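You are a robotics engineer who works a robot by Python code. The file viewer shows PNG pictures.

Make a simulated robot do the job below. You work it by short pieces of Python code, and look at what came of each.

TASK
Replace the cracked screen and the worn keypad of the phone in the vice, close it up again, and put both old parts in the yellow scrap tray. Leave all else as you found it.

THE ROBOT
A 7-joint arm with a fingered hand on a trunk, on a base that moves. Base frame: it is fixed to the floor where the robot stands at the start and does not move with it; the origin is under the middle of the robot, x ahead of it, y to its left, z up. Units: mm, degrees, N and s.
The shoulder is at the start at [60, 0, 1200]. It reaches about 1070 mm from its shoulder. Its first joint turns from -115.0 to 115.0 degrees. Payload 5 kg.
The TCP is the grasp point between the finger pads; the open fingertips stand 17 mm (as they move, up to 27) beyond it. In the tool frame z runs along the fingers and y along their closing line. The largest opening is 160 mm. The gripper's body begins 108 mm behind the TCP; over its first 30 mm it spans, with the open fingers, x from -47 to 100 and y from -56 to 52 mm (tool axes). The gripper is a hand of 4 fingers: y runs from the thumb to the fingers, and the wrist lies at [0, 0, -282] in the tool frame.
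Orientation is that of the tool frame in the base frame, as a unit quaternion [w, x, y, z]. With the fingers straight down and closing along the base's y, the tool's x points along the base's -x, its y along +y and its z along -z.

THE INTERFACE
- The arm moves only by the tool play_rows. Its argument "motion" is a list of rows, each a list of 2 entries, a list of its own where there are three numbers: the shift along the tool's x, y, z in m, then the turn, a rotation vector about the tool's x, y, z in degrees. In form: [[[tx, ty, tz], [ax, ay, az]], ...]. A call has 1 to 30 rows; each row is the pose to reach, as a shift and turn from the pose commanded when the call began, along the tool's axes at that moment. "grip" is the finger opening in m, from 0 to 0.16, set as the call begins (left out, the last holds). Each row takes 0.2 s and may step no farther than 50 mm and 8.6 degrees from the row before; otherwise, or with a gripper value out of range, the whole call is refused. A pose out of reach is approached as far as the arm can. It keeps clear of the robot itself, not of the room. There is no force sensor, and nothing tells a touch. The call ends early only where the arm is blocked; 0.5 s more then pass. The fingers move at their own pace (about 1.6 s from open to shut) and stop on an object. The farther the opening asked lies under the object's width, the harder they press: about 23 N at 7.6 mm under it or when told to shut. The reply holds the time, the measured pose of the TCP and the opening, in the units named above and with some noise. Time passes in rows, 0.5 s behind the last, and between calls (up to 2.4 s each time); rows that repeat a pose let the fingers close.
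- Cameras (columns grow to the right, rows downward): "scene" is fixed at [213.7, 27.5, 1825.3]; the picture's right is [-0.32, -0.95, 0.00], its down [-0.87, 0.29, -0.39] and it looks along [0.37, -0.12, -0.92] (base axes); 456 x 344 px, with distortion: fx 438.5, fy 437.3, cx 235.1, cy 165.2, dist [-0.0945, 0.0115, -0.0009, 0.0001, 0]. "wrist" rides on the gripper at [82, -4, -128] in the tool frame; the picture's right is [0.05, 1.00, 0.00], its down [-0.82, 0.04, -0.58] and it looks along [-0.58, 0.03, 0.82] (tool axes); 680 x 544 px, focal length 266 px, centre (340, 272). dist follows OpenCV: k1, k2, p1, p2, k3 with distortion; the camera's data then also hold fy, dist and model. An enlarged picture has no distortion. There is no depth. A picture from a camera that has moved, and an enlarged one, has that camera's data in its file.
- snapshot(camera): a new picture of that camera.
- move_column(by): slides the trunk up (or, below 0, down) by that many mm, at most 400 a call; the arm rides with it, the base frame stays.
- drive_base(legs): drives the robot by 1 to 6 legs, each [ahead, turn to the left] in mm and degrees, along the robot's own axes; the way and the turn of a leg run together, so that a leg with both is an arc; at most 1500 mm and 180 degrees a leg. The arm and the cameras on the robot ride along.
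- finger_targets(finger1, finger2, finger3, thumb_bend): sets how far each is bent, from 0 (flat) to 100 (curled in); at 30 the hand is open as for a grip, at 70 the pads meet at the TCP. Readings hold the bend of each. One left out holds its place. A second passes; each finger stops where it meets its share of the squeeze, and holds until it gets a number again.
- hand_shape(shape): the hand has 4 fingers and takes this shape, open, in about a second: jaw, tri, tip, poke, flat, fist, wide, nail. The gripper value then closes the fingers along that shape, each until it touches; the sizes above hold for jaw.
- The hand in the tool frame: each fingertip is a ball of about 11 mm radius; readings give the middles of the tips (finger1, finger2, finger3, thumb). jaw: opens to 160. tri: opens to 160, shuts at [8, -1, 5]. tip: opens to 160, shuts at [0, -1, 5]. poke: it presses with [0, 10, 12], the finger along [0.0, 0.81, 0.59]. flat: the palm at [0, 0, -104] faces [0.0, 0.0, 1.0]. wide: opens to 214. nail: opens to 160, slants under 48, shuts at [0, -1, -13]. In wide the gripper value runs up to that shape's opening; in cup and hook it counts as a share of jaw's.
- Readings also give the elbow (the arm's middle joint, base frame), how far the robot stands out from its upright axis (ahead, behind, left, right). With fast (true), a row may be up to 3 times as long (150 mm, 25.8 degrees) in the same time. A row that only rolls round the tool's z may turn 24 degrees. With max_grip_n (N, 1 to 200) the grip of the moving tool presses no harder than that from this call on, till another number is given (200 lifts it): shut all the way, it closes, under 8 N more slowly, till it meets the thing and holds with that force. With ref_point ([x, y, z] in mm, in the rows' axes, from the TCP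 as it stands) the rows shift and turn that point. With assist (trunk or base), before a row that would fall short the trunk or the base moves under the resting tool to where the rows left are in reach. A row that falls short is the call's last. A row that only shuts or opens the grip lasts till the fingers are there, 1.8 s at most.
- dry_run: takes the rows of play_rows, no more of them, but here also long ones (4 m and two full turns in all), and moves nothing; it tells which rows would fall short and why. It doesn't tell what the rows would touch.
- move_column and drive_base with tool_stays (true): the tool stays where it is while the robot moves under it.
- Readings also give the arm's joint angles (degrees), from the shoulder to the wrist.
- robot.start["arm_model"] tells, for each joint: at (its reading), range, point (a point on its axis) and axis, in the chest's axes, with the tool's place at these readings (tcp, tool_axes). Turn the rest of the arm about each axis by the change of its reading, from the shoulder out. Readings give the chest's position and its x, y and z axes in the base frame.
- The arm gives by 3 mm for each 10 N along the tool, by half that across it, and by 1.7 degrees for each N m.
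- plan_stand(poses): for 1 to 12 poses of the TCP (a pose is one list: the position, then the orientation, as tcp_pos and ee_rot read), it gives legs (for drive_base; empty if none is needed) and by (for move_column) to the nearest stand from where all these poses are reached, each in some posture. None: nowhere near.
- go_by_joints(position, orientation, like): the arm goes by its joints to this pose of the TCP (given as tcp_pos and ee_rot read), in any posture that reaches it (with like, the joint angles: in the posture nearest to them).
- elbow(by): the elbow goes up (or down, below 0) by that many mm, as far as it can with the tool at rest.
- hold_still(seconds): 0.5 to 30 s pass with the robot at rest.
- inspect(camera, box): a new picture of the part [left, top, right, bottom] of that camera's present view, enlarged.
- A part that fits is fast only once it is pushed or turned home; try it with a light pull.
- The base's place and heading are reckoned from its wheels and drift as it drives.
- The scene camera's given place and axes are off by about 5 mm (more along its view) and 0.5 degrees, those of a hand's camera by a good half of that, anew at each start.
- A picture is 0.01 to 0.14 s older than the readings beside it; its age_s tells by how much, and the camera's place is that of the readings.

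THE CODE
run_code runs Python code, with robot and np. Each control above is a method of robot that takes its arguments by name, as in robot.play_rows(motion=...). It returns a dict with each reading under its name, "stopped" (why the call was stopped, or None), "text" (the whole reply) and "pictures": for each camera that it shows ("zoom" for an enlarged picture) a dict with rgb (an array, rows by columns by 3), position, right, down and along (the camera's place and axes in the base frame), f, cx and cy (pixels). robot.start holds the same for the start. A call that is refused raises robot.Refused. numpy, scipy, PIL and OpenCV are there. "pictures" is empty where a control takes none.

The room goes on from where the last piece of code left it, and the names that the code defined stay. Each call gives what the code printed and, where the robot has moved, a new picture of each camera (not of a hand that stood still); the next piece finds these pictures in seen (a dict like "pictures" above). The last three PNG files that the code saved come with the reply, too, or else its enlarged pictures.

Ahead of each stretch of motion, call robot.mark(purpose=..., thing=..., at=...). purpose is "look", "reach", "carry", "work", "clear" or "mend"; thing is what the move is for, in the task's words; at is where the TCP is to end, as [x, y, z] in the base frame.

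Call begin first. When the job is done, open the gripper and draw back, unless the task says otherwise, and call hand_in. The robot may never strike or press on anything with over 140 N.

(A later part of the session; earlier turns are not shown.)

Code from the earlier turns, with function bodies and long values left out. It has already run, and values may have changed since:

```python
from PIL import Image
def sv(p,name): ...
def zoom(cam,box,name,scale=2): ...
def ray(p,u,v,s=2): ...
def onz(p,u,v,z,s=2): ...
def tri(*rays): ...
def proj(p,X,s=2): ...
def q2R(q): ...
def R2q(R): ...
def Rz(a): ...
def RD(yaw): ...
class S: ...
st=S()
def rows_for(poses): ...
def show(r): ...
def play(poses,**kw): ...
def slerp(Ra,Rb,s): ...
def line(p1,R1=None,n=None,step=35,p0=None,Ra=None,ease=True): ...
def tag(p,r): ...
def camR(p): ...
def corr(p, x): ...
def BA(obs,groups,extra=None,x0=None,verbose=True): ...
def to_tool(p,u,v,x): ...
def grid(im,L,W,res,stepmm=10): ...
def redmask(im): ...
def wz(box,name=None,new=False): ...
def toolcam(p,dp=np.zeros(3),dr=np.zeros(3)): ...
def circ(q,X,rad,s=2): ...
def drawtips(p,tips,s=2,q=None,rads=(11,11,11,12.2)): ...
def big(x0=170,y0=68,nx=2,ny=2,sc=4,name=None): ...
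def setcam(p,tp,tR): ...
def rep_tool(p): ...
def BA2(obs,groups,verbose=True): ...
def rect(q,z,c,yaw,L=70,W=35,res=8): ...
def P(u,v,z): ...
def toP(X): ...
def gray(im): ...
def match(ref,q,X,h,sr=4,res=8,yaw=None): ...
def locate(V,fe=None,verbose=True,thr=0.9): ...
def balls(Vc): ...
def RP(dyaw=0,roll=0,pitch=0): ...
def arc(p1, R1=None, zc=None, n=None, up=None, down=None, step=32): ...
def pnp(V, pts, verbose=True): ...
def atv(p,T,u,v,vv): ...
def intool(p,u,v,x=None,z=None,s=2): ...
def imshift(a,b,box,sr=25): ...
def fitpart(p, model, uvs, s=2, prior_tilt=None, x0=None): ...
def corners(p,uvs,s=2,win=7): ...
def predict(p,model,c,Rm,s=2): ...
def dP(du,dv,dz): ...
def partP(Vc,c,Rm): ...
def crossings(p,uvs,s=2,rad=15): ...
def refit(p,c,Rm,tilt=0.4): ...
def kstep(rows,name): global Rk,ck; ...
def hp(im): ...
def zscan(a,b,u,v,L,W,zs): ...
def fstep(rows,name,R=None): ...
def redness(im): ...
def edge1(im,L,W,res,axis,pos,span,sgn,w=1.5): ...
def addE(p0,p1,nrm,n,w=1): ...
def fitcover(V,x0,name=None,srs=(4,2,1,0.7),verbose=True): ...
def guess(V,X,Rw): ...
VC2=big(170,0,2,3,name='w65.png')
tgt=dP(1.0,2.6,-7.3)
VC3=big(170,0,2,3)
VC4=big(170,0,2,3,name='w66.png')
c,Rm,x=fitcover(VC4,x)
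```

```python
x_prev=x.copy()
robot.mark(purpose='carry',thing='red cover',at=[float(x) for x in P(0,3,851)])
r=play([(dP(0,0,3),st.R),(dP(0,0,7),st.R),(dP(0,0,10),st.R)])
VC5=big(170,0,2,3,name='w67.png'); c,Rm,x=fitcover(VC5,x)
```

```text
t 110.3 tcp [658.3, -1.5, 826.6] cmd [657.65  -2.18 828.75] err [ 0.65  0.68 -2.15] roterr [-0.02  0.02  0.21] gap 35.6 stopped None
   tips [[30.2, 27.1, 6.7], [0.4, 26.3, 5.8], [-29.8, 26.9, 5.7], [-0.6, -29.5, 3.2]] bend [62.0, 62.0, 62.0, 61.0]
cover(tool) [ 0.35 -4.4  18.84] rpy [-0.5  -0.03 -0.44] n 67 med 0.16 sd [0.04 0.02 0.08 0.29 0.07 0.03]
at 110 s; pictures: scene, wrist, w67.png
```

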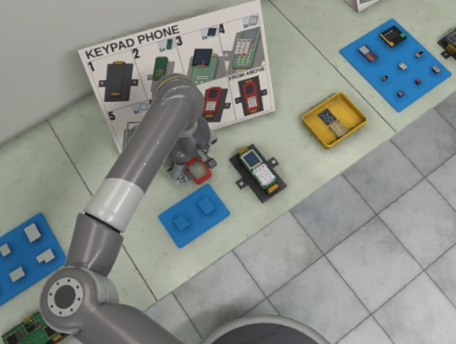

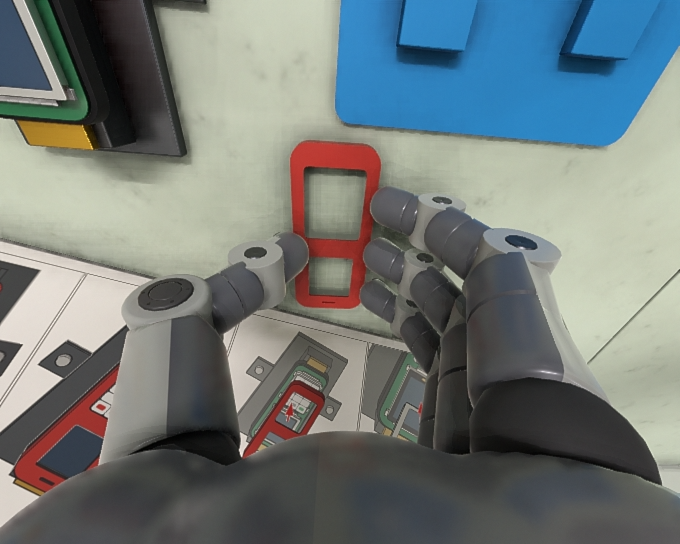

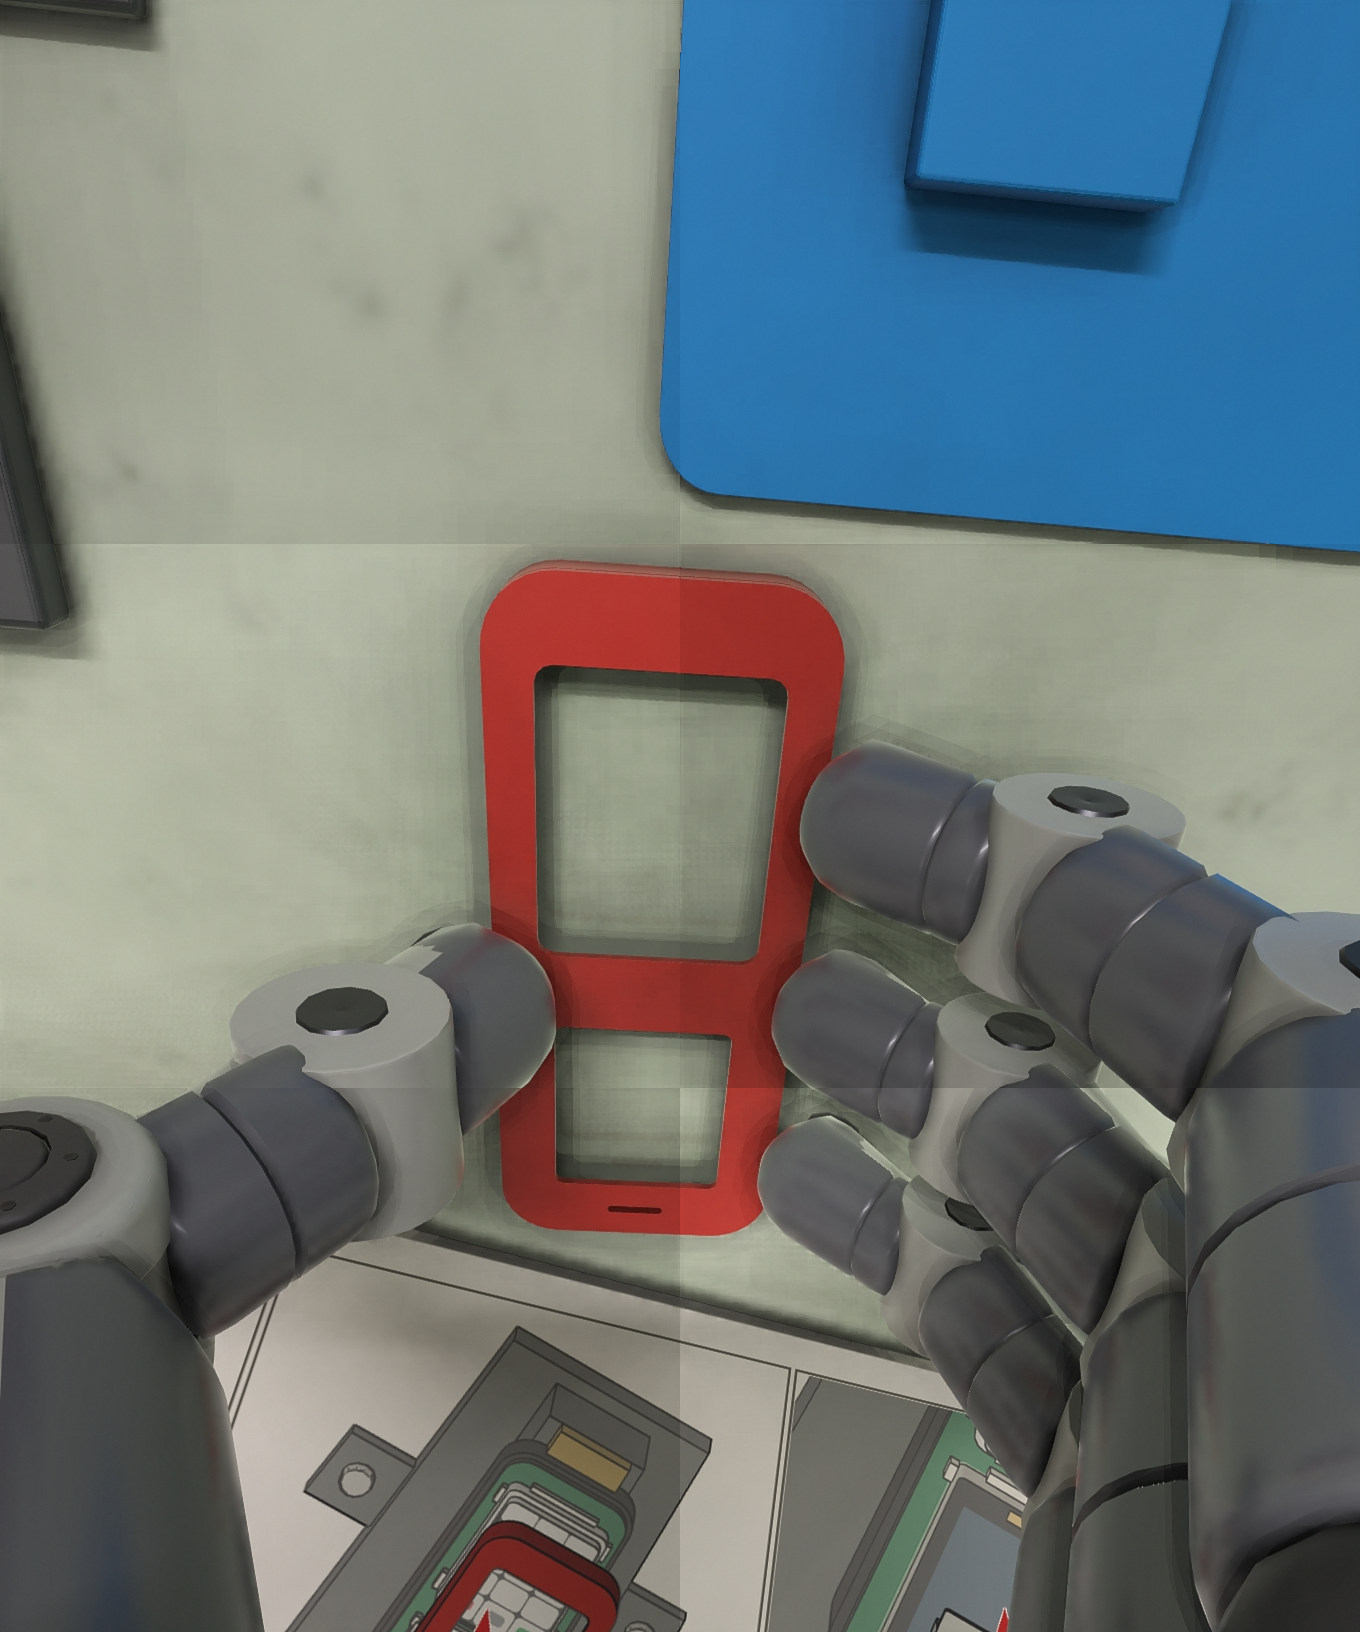

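```python
for r_ in st.log:
    t=np.array(r_['fingertips']); g=r_.get('gripper_opening',r_.get('opening',None))
    if g is None: g=[v for k,v in r_.items() if 'open' in k or 'grip' in k]
    if t[0][1]-t[1][1]>20 and t[1][1]>28: print(round(r_['time'],1) if 'time' in r_ else '',g,t[1],t[3],t[0],t[2])
print(list(st.last.keys()))
```

```text
[] [-0.1 43.5  0.9] [ -0.5 -45.   -0.4] [ 29.9 125.1 -15.2] [-29.4 125.  -14.8]
 [] [-0.3 39.5 -3.6] [ -0.2 -42.2  -4.3] [ 29.9 125.1 -15.2] [-30.6 123.3 -15. ]
 [] [-0.3 39.5 -3.6] [ -0.2 -42.2  -4.3] [ 29.9 125.1 -15.2] [-30.6 123.3 -15. ]
 [] [-0.4 32.  -8.6] [  0.8 -35.2 -10.2] [ 29.8 114.7  -6.7] [-30.6 117.9  -8.7]
 [] [ -0.3  30.4 -11. ] [  0.8 -34.1 -14.2] [ 29.8 106.2   0.4] [-30.1  98.5   3.1]
 [] [  0.8  31.4 -11.3] [  0.4 -35.1 -13. ] [29.8 96.8  4. ] [-30.2  94.5   4.3]
 [] [  0.8  31.4 -11.3] [  0.4 -35.1 -13. ] [ 30.  112.8  -5.7] [-30.4 120.9 -13.1]
 [] [  0.8  31.4 -11.3] [  0.4 -35.1 -13. ] [ 30.  112.8  -5.7] [-30.4 120.9 -13.1]
 [] [-0.7 40.5 -4. ] [ -0.3 -41.6  -6.8] [ 29.7 122.1 -13.4] [-30.1 124.5 -15. ]
 [] [  0.3  33.9 -11.6] [ -0.4 -35.5 -14.3] [ 30.1 122.7 -14.3] [-30.2 124.2 -14.3]
 [] [ -0.2  28.4 -11.3] [  0.5 -30.2 -13.3] [ 29.7 123.6 -15.1] [-29.1 122.6 -13.9]
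 [] [ -0.2  28.4 -11.3] [  0.5 -30.2 -13.3] [ 29.7 125.3 -15.5] [-29.1 122.6 -13.9]
 [] [ -0.1  30.1 -10.9] [  0.4 -32.4 -14.1] [ 30.5 123.3 -12.9] [-29.7 125.2 -15.3]
 [] [  0.4  28.5 -12.1] [  0.  -30.8 -14.1] [ 30.5 123.3 -12.9] [-29.7 125.2 -15.3]
 [] [ -0.2  28.3 -12. ] [ -0.3 -31.4 -14.1] [ 29.8 123.1 -14.1] [-30.3 124.4 -13.9]
 [] [ -0.2  28.3 -12. ] [ -0.3 -31.4 -14.1] [ 30.  124.9 -15. ] [-29.7 125.  -14.3]
 [] [  0.   28.6 -11.5] [ -0.2 -31.9 -14.1] [ 29.5 124.4 -15. ] [-30.4 119.8  -9.6]
 [] [ -0.2  31.1 -12.1] [  0.1 -33.3 -13.3] [ 30.  120.9 -11.9] [-29.9 119.3 -10.6]
 [] [ 0.2 45.8  4.8] [  0.6 -48.3   3. ] [ 29.9 124.1 -15.2] [-30.1 122.5 -12.9]
['stopped', 'text', 't', 'tcp_pos', 'ee_rot', 'finger_gap', 'shape', 'bend', 'fingertips', 'joint angles', 'elbow', "joints allow a turn about the tool's z of", 'trunk travel left (down, up)', 'robot x, y, heading', 'stands out', 'chest position', 'chest axes', 'pictures']
at 110 s; pictures: none, as the robot has not moved
```

```python
for r_ in st.log:
    t=np.array(r_['fingertips'])
    if t[0][1]-t[1][1]>20 and t[1][1]>28: print(r_['t'],r_['finger_gap'],t[1],t[3],r_['bend'],np.round(toP(r_['tcp_pos']),1))
for n in ['V4','V5']:
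    Image.open(n+'.png').save('c_'+n+'.png')
```

```text
6.0 65.5 [-0.1 43.5  0.9] [ -0.5 -45.   -0.4] [2.0, 55.0, 2.0, 50.0] [-10.2  -4.4 934. ]
7.5 59.0 [-0.3 39.5 -3.6] [ -0.2 -42.2  -4.3] [1.0, 57.0, 2.0, 43.0] [ -0.2   0.8 869.6]
8.6 59.0 [-0.3 39.5 -3.6] [ -0.2 -42.2  -4.3] [1.0, 57.0, 2.0, 43.0] [  0.5   1.3 836.4]
9.7 52.0 [-0.4 32.  -8.6] [  0.8 -35.2 -10.2] [8.0, 63.0, 7.0, 50.0] [  0.3   1.4 829.8]
11.1 39.8 [ -0.3  30.4 -11. ] [  0.8 -34.1 -14.2] [16.0, 64.0, 23.0, 50.0] [ -1.2  -1.6 832.4]
13.5 39.8 [  0.8  31.4 -11.3] [  0.4 -35.1 -13. ] [25.0, 64.0, 27.0, 50.0] [  0.2  -0.1 841. ]
16.9 135.8 [  0.8  31.4 -11.3] [  0.4 -35.1 -13. ] [10.0, 64.0, 5.0, 50.0] [113.7 123.  812.5]
18.0 135.8 [  0.8  31.4 -11.3] [  0.4 -35.1 -13. ] [10.0, 64.0, 5.0, 50.0] [113.4 123.5 802.4]
19.8 58.1 [-0.7 40.5 -4. ] [ -0.3 -41.6  -6.8] [3.0, 57.0, 2.0, 42.0] [114.7 120.8 831.4]
21.8 47.6 [  0.3  33.9 -11.6] [ -0.4 -35.5 -14.3] [2.0, 62.0, 1.0, 47.0] [ 27.6  -0.  852.1]
32.4 34.5 [ -0.2  28.4 -11.3] [  0.5 -30.2 -13.3] [2.0, 66.0, 2.0, 51.0] [ 98.3 -50.4 811.1]
34.4 34.5 [ -0.2  28.4 -11.3] [  0.5 -30.2 -13.3] [2.0, 66.0, 2.0, 51.0] [ 28.   -0.1 839.9]
47.3 37.2 [ -0.1  30.1 -10.9] [  0.4 -32.4 -14.1] [2.0, 65.0, 1.0, 50.0] [-23.6  -0.6 845.4]
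48.5 37.2 [  0.4  28.5 -12.1] [  0.  -30.8 -14.1] [2.0, 66.0, 1.0, 51.0] [-22.6  -0.9 835.1]
74.5 37.7 [ -0.2  28.3 -12. ] [ -0.3 -31.4 -14.1] [2.0, 65.0, 2.0, 50.0] [ 27.7  -2.1 846.8]
76.8 37.7 [ -0.2  28.3 -12. ] [ -0.3 -31.4 -14.1] [2.0, 65.0, 1.0, 50.0] [ -2.8 152.9 830.1]
86.7 36.7 [  0.   28.6 -11.5] [ -0.2 -31.9 -14.1] [2.0, 66.0, 5.0, 50.0] [-25.9  -0.4 850. ]
102.1 39.8 [ -0.2  31.1 -12.1] [  0.1 -33.3 -13.3] [5.0, 64.0, 5.0, 50.0] [ 27.9  -0.4 851. ]
104.2 70.2 [ 0.2 45.8  4.8] [  0.6 -48.3   3. ] [2.0, 53.0, 2.0, 51.0] [113.5 122.4 865.9]
at 110 s; pictures: c_V4.png, c_V5.png
```

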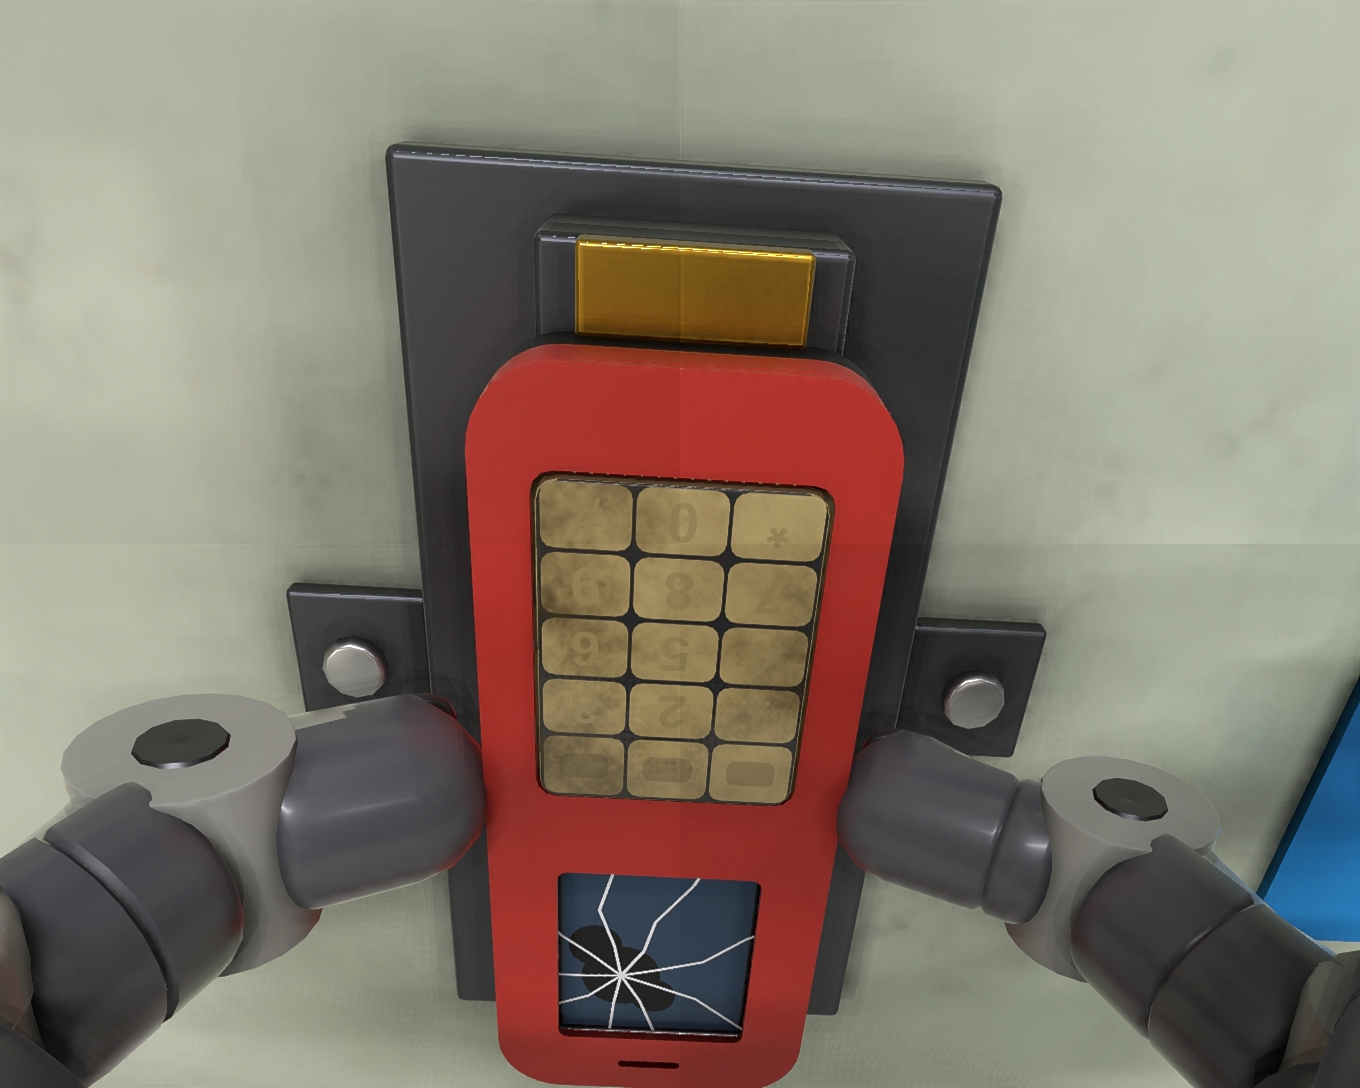

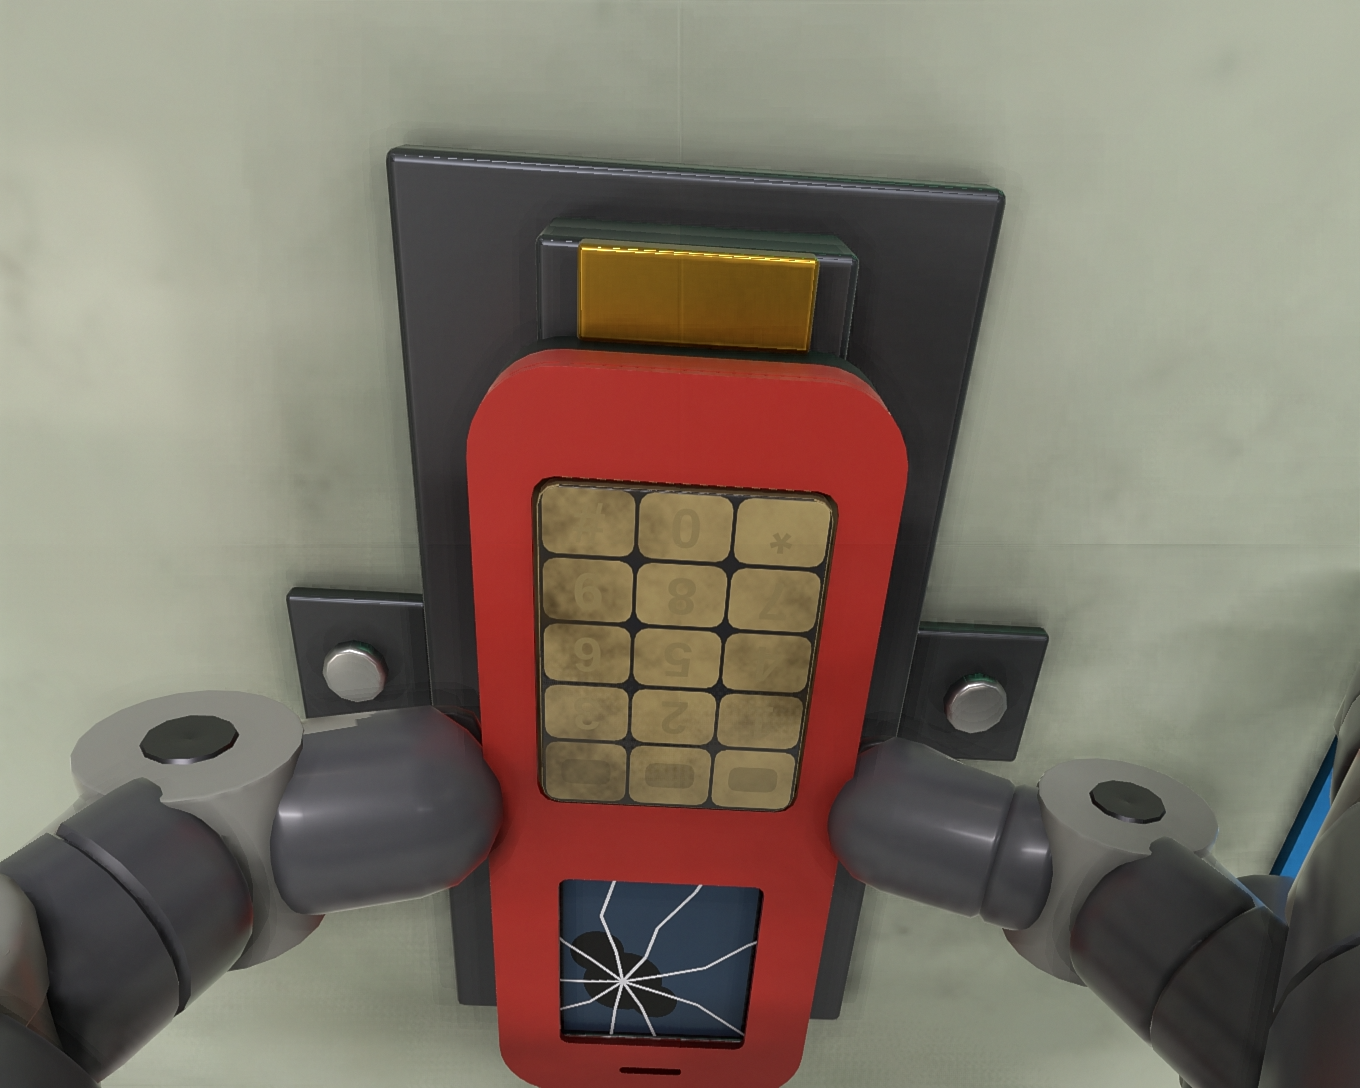

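```python
# cover centre is at tool (0.35,-4.4,18.84); pinch middle is at y=-1
pc=dP(-0.3,-4.4+1.0,-18.84)   # commanded place that puts the TCP on the cover's top
robot.mark(purpose='mend',thing='red cover',at=[float(v) for v in pc+[0,0,-8]])
r=play(line(pc+[0,0,32],RP(0.7,1.0,0),n=2,ease=False))
r=robot.hand_shape(shape='nail'); show(r)
r=play([(pc+[0,0,z],st.R) for z in (31,29,26,22,17,12,7,4)],grip=0.050)
VC6=big(170,0,2,3,name='w68.png'); c,Rm,x=fitcover(VC6,[0,-1,4,-1,0,0])
```

```text
t 111.1 tcp [657.8, -5.8, 839.4] cmd [658.34  -5.52 841.91] err [-0.54 -0.28 -2.51] roterr [-0.39 -0.22  0.27] gap 33.6 stopped None
   tips [[29.8, 28.2, 6.1], [0.0, 27.3, 5.8], [-29.8, 26.9, 5.7], [-0.2, -29.5, 3.7]] bend [62.0, 62.0, 62.0, 62.0]
t 112.0 tcp [657.7, -5.7, 839.1] cmd [658.34  -5.52 841.91] err [-0.64 -0.18 -2.81] roterr [-0.39 -0.22  0.27] gap 159.1 stopped None
   tips [[29.8, 116.0, -8.7], [-0.4, 87.6, 6.7], [-30.2, 116.3, -8.1], [0.3, -90.1, 5.4]] bend [9.0, 31.0, 9.0, 30.0]
t 114.1 tcp [658.0, -6.0, 811.3] cmd [658.34  -5.52 813.91] err [-0.34 -0.48 -2.61] roterr [-0.48 -0.34  0.15] gap 56.3 stopped None
   tips [[29.8, 125.7, -14.8], [0.1, 36.0, -10.2], [-30.3, 125.1, -15.2], [-0.2, -42.5, -4.2]] bend [2.0, 61.0, 1.0, 42.0]
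cover(tool) [-0.56 -0.68  4.35] rpy [-0.25  0.11  0.08] n 81 med 0.15 sd [0.03 0.02 0.06 0.24 0.05 0.02]
at 114 s; pictures: scene, wrist, w68.png
```

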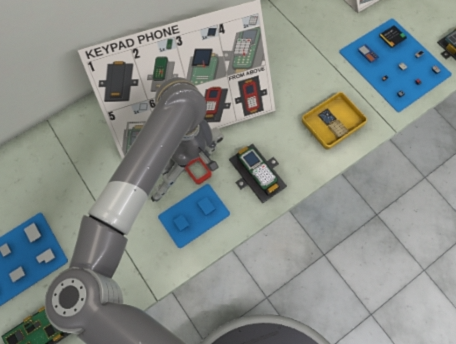

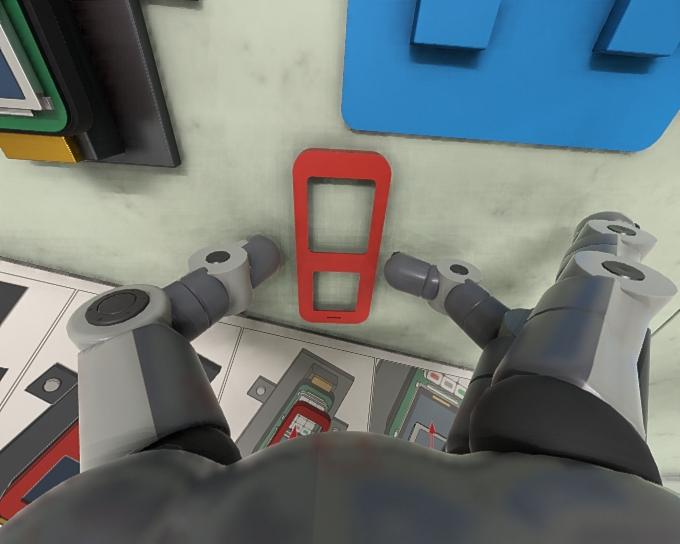

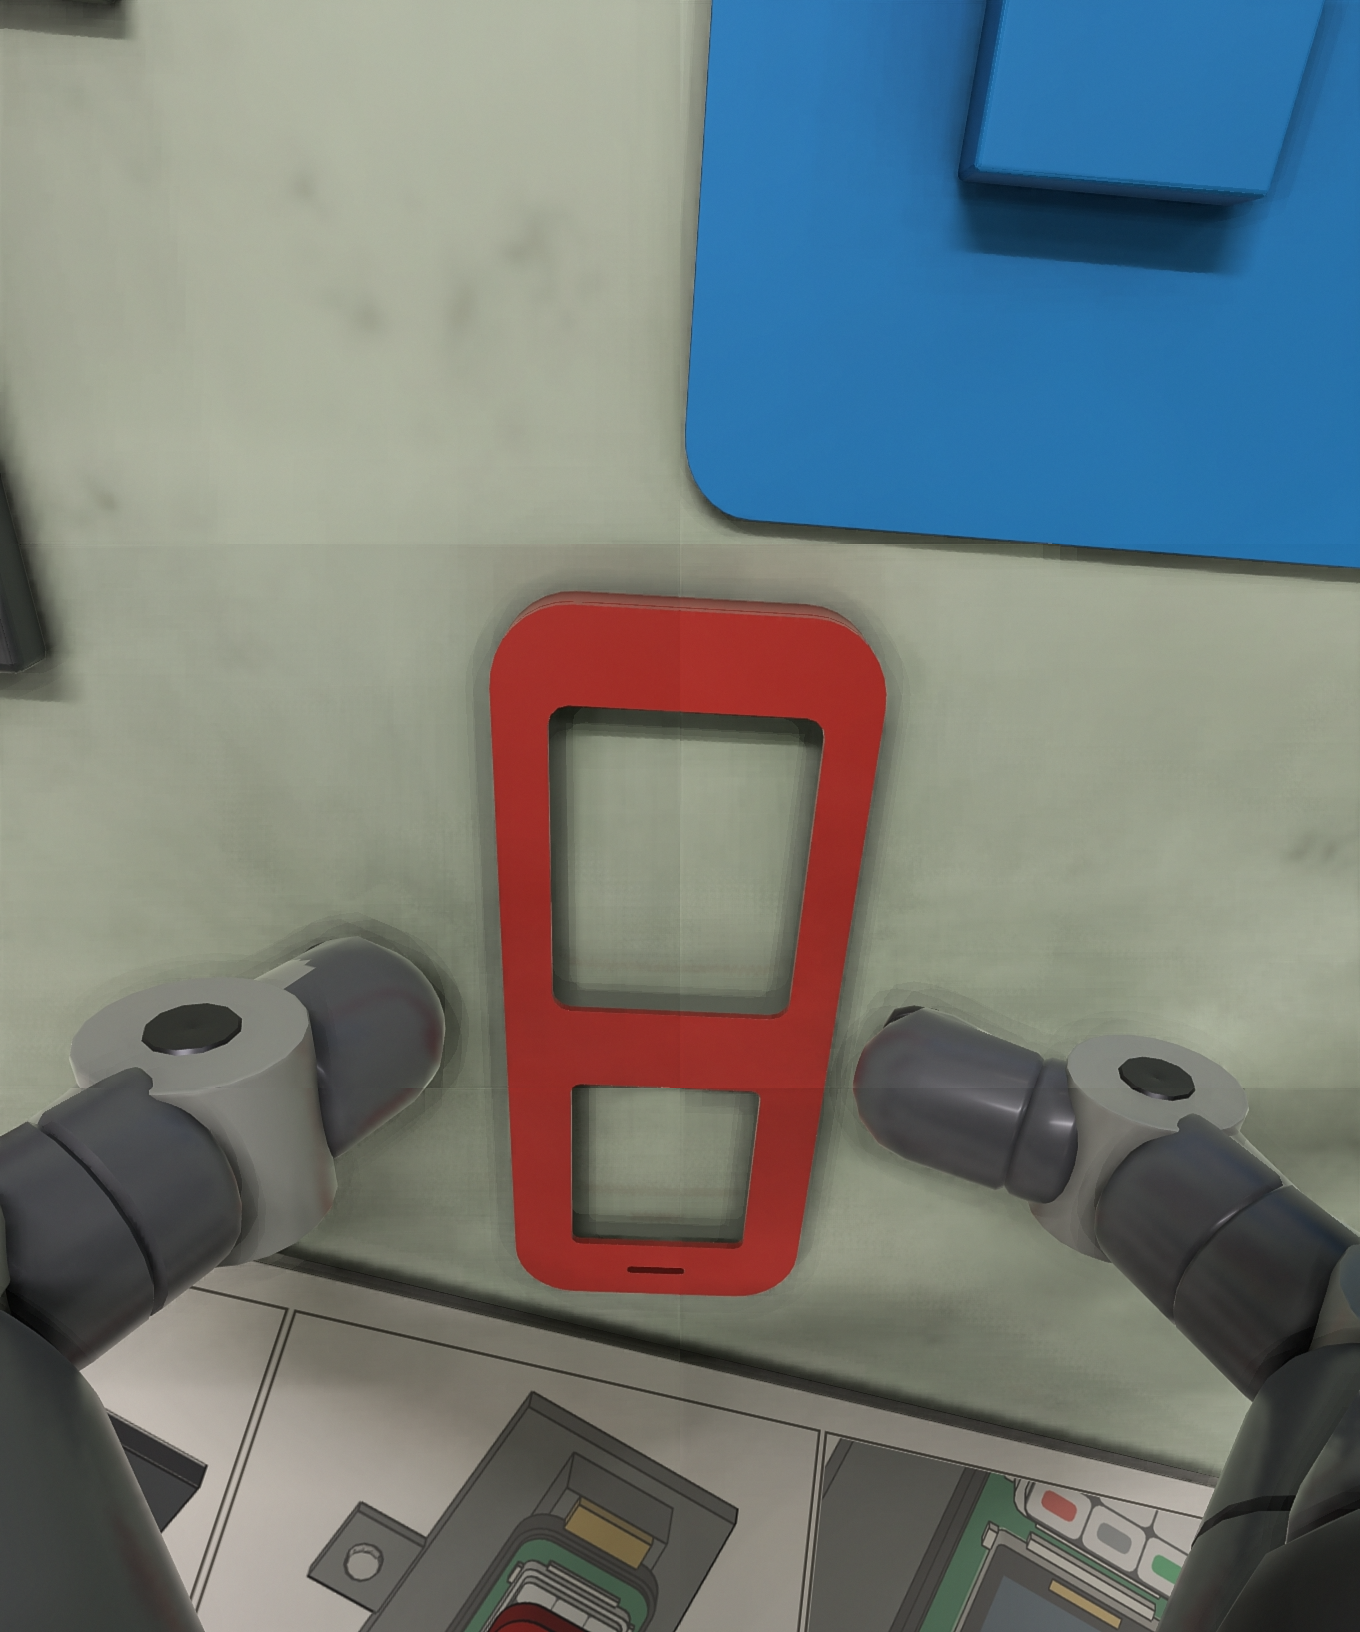

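```python
r=robot.hold_still(seconds=0.5); show(r); st.last=r
VC7=big(170,0,2,3,name='w69.png'); c,Rm,x=fitcover(VC7,x)
```

```text
t 114.7 tcp [658.0, -6.3, 811.2] cmd [658.34  -5.52 813.91] err [-0.34 -0.78 -2.71] roterr [-0.03 -0.27  0.04] gap 50.1 stopped None
   tips [[30.2, 123.6, -14.0], [0.1, 33.6, -10.9], [-30.4, 122.1, -12.6], [-0.7, -39.0, -8.7]] bend [3.0, 62.0, 2.0, 46.0]
cover(tool) [-0.66 -0.67  3.63] rpy [-0.51  0.09  0.09] n 80 med 0.16 sd [0.03 0.02 0.06 0.23 0.05 0.02]
at 115 s; pictures: scene, wrist, w69.png
```

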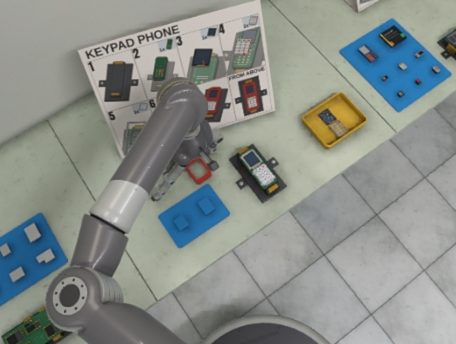

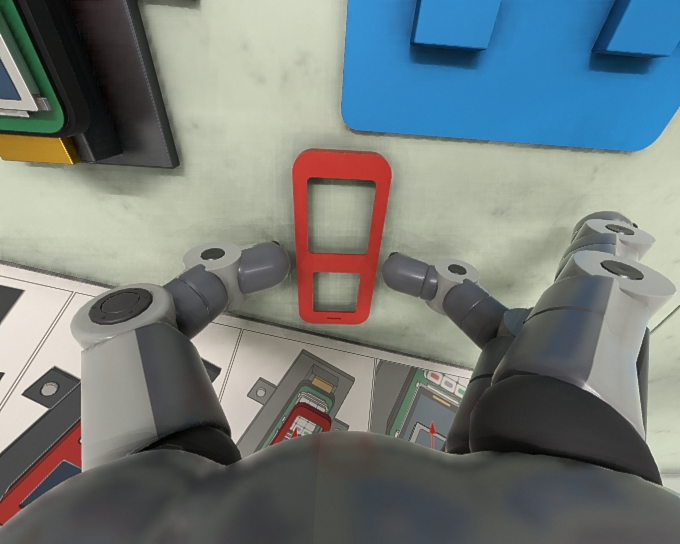

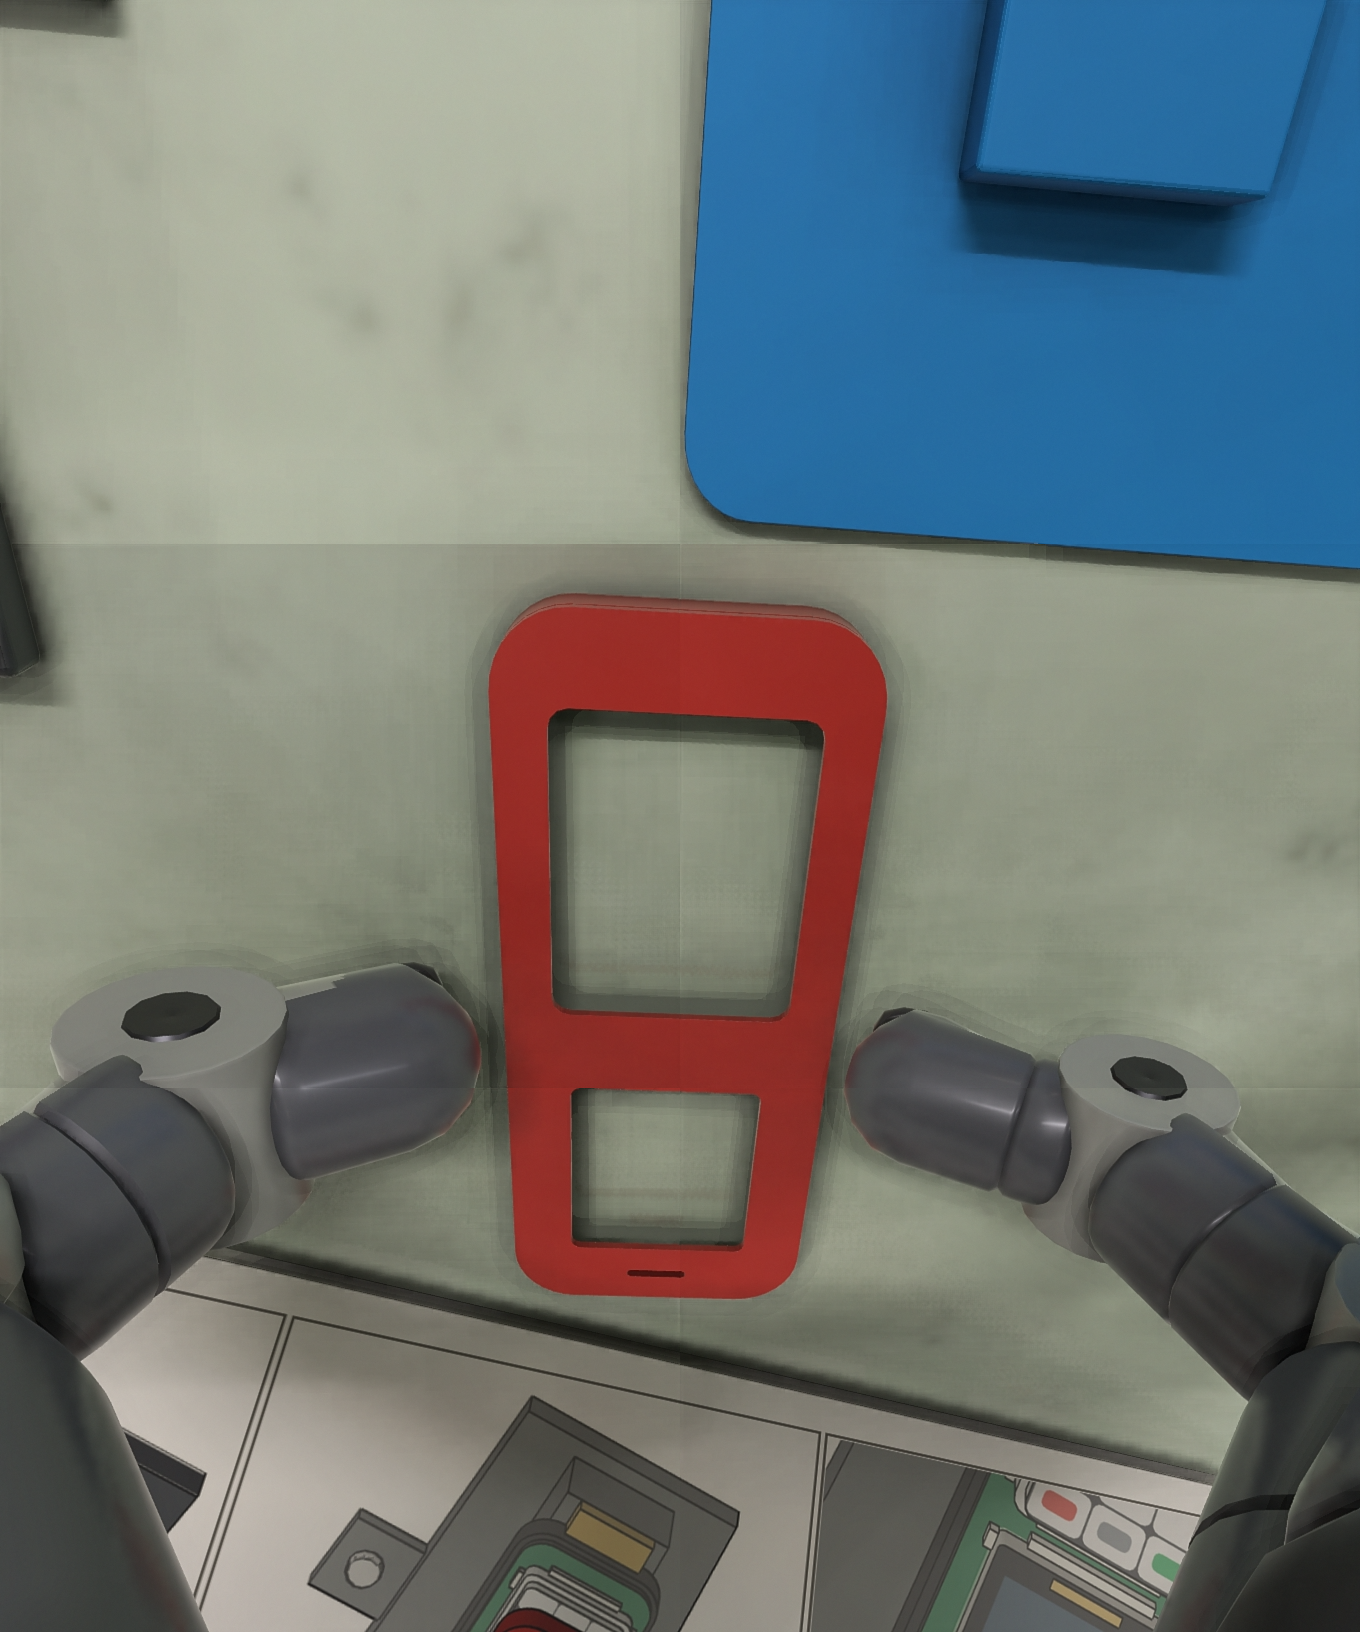

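```python
tgt=dP(0.5,1.0,-10.8)
robot.mark(purpose='reach',thing='red cover',at=[float(v) for v in tgt])
r=play(line(tgt,RP(0.75,0.8,0),n=4))
VC8=big(170,0,2,3,name='w70.png'); c,Rm,x=fitcover(VC8,[0,-1.5,-7,-0.5,0,0])
```

```text
t 116.0 tcp [658.7, -6.9, 802.2] cmd [658.54  -4.42 803.11] err [ 0.16 -2.48 -0.91] roterr [-0.23  0.07  0.11] gap 49.7 stopped None
   tips [[29.9, 124.6, -15.5], [0.8, 36.0, -9.3], [-30.3, 120.7, -11.7], [0.1, -38.3, -11.7]] bend [1.0, 61.0, 3.0, 45.0]
cover(tool) [ 0.09 -0.9  -6.57] rpy [-0.37 -0.19  0.1 ] n 82 med 0.16 sd [0.03 0.02 0.05 0.21 0.05 0.02]
at 116 s; pictures: scene, wrist, w70.png
```

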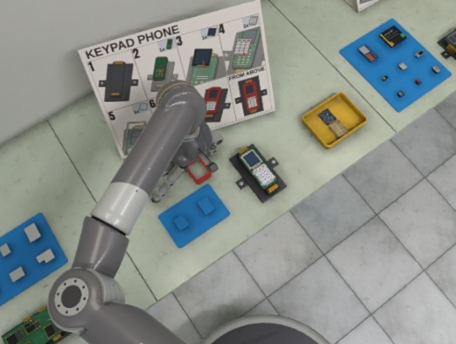

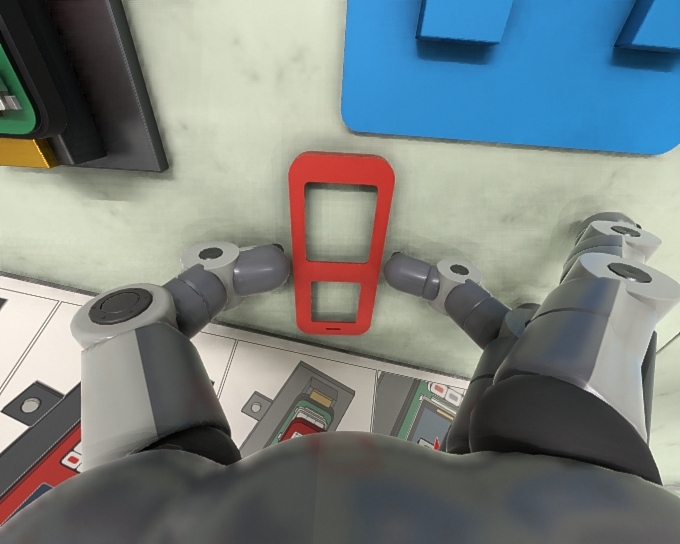

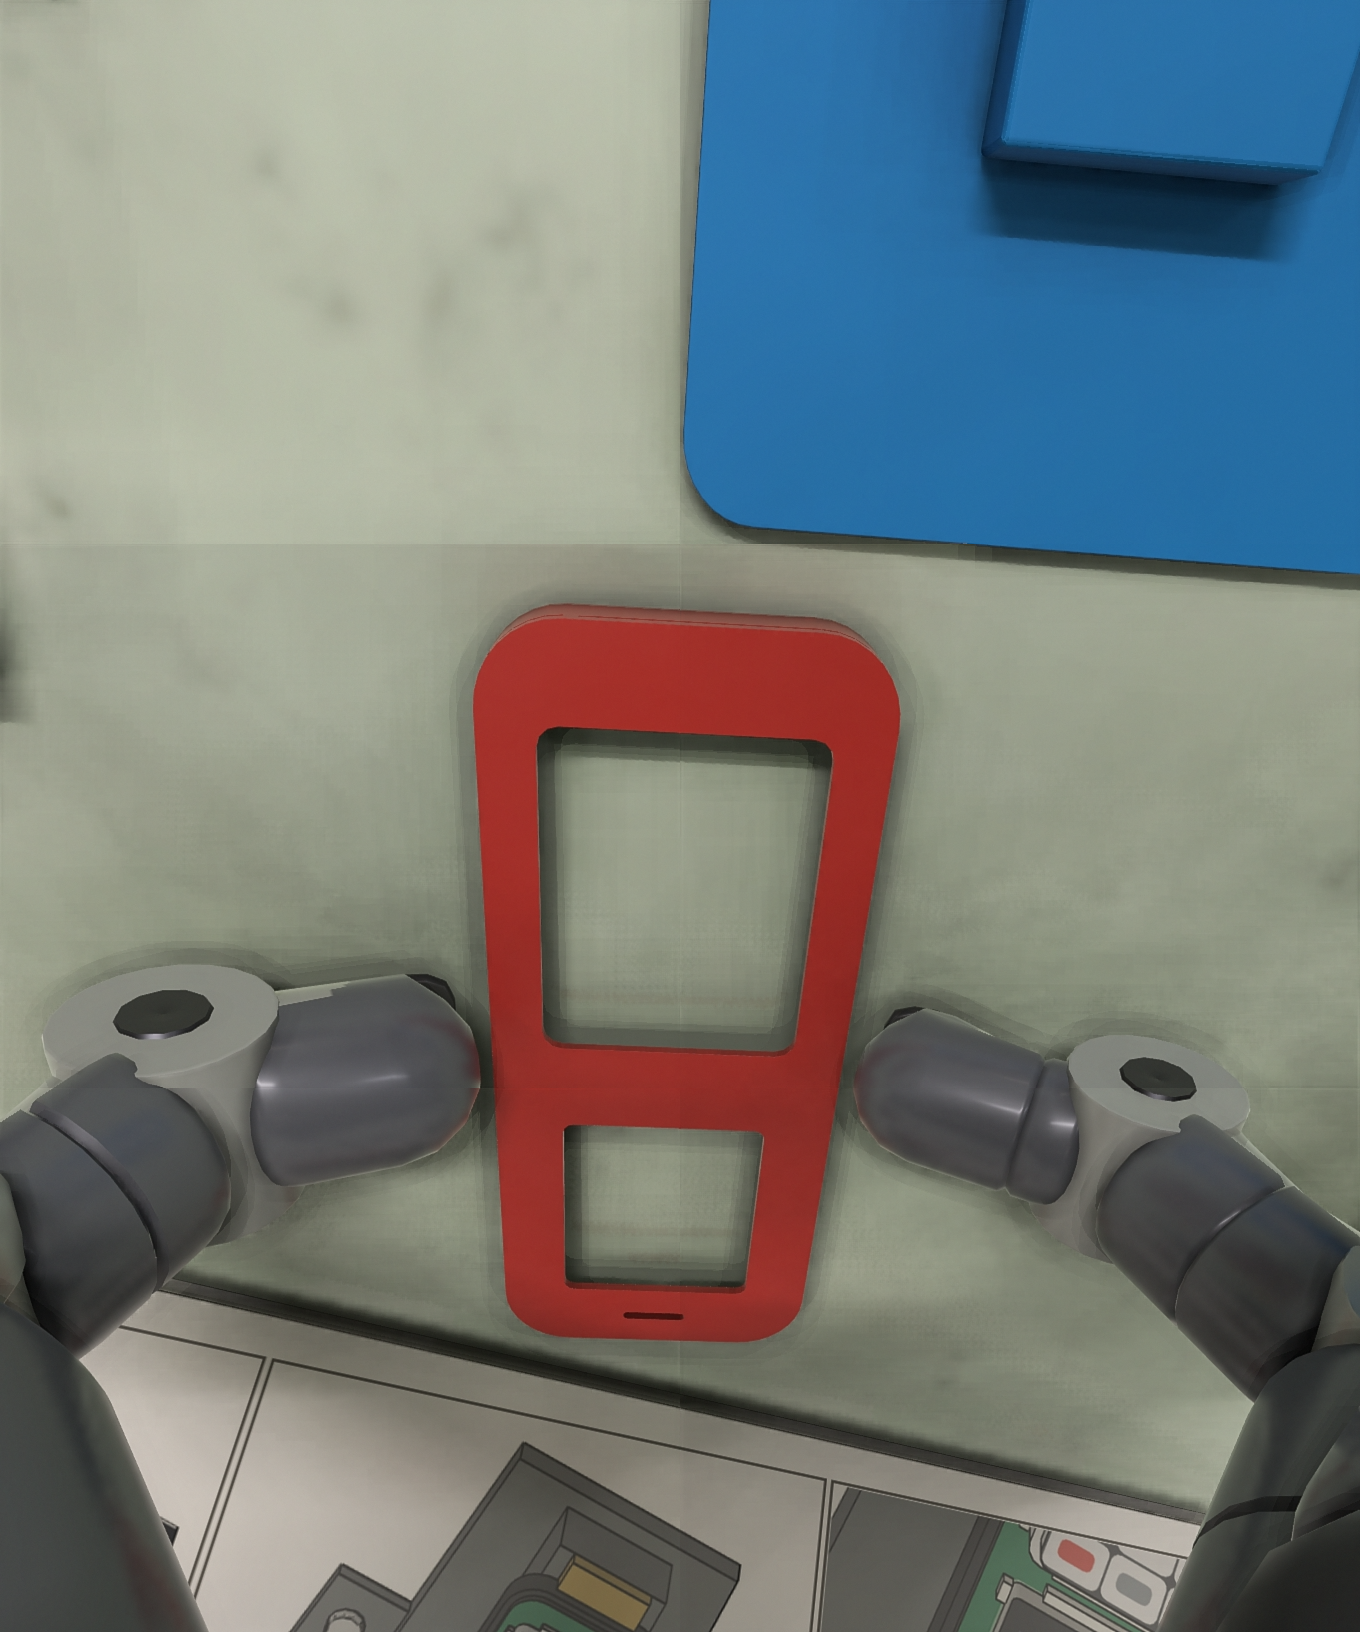

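```python
robot.mark(purpose='reach',thing='red cover',at=[float(v) for v in dP(0,0,-2)])
r=play([(dP(0,0,-1.2),st.R),(dP(0,0,-2.0),st.R),(dP(0,0,-2.0),st.R)],grip=0.030,max_grip_n=10)
VC9=big(170,0,2,3); c,Rm,x=fitcover(VC9,x)
robot.mark(purpose='carry',thing='red cover',at=[float(v) for v in P(0,1,835)])
r=play([(dP(0,0,4),st.R),(dP(0,0,11),st.R),(dP(0,0,18),st.R)])
VC10=big(170,0,2,3,name='w71.png'); c,Rm,x=fitcover(VC10,x)
```

```text
t 117.1 tcp [657.8, -5.4, 799.4] cmd [658.54  -4.42 801.11] err [-0.74 -0.98 -1.71] roterr [-0.1  -0.02 -0.01] gap 41.0 stopped None
   tips [[30.3, 117.8, -8.0], [-0.1, 30.5, -11.9], [-29.8, 118.0, -8.5], [-0.4, -35.6, -14.1]] bend [8.0, 64.0, 7.0, 47.0]
cover(tool) [ 0.02 -1.93 -8.45] rpy [-0.27 -0.17  0.12] n 77 med 0.14 sd [0.03 0.02 0.05 0.21 0.05 0.02]
t 118.1 tcp [659.6, -6.3, 817.7] cmd [658.54  -4.42 819.11] err [ 1.06 -1.88 -1.41] roterr [-0.08 -0.14 -0.01] gap 39.7 stopped None
   tips [[30.4, 111.1, -4.3], [0.0, 29.8, -11.9], [-31.2, 111.2, -4.5], [-0.4, -35.6, -14.1]] bend [14.0, 65.0, 14.0, 50.0]
cover(tool) [-0.01 -1.97 -7.68] rpy [-1.01 -0.2   0.11] n 75 med 0.17 sd [0.03 0.02 0.05 0.22 0.05 0.02]
at 118 s; pictures: scene, wrist, w71.png
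```

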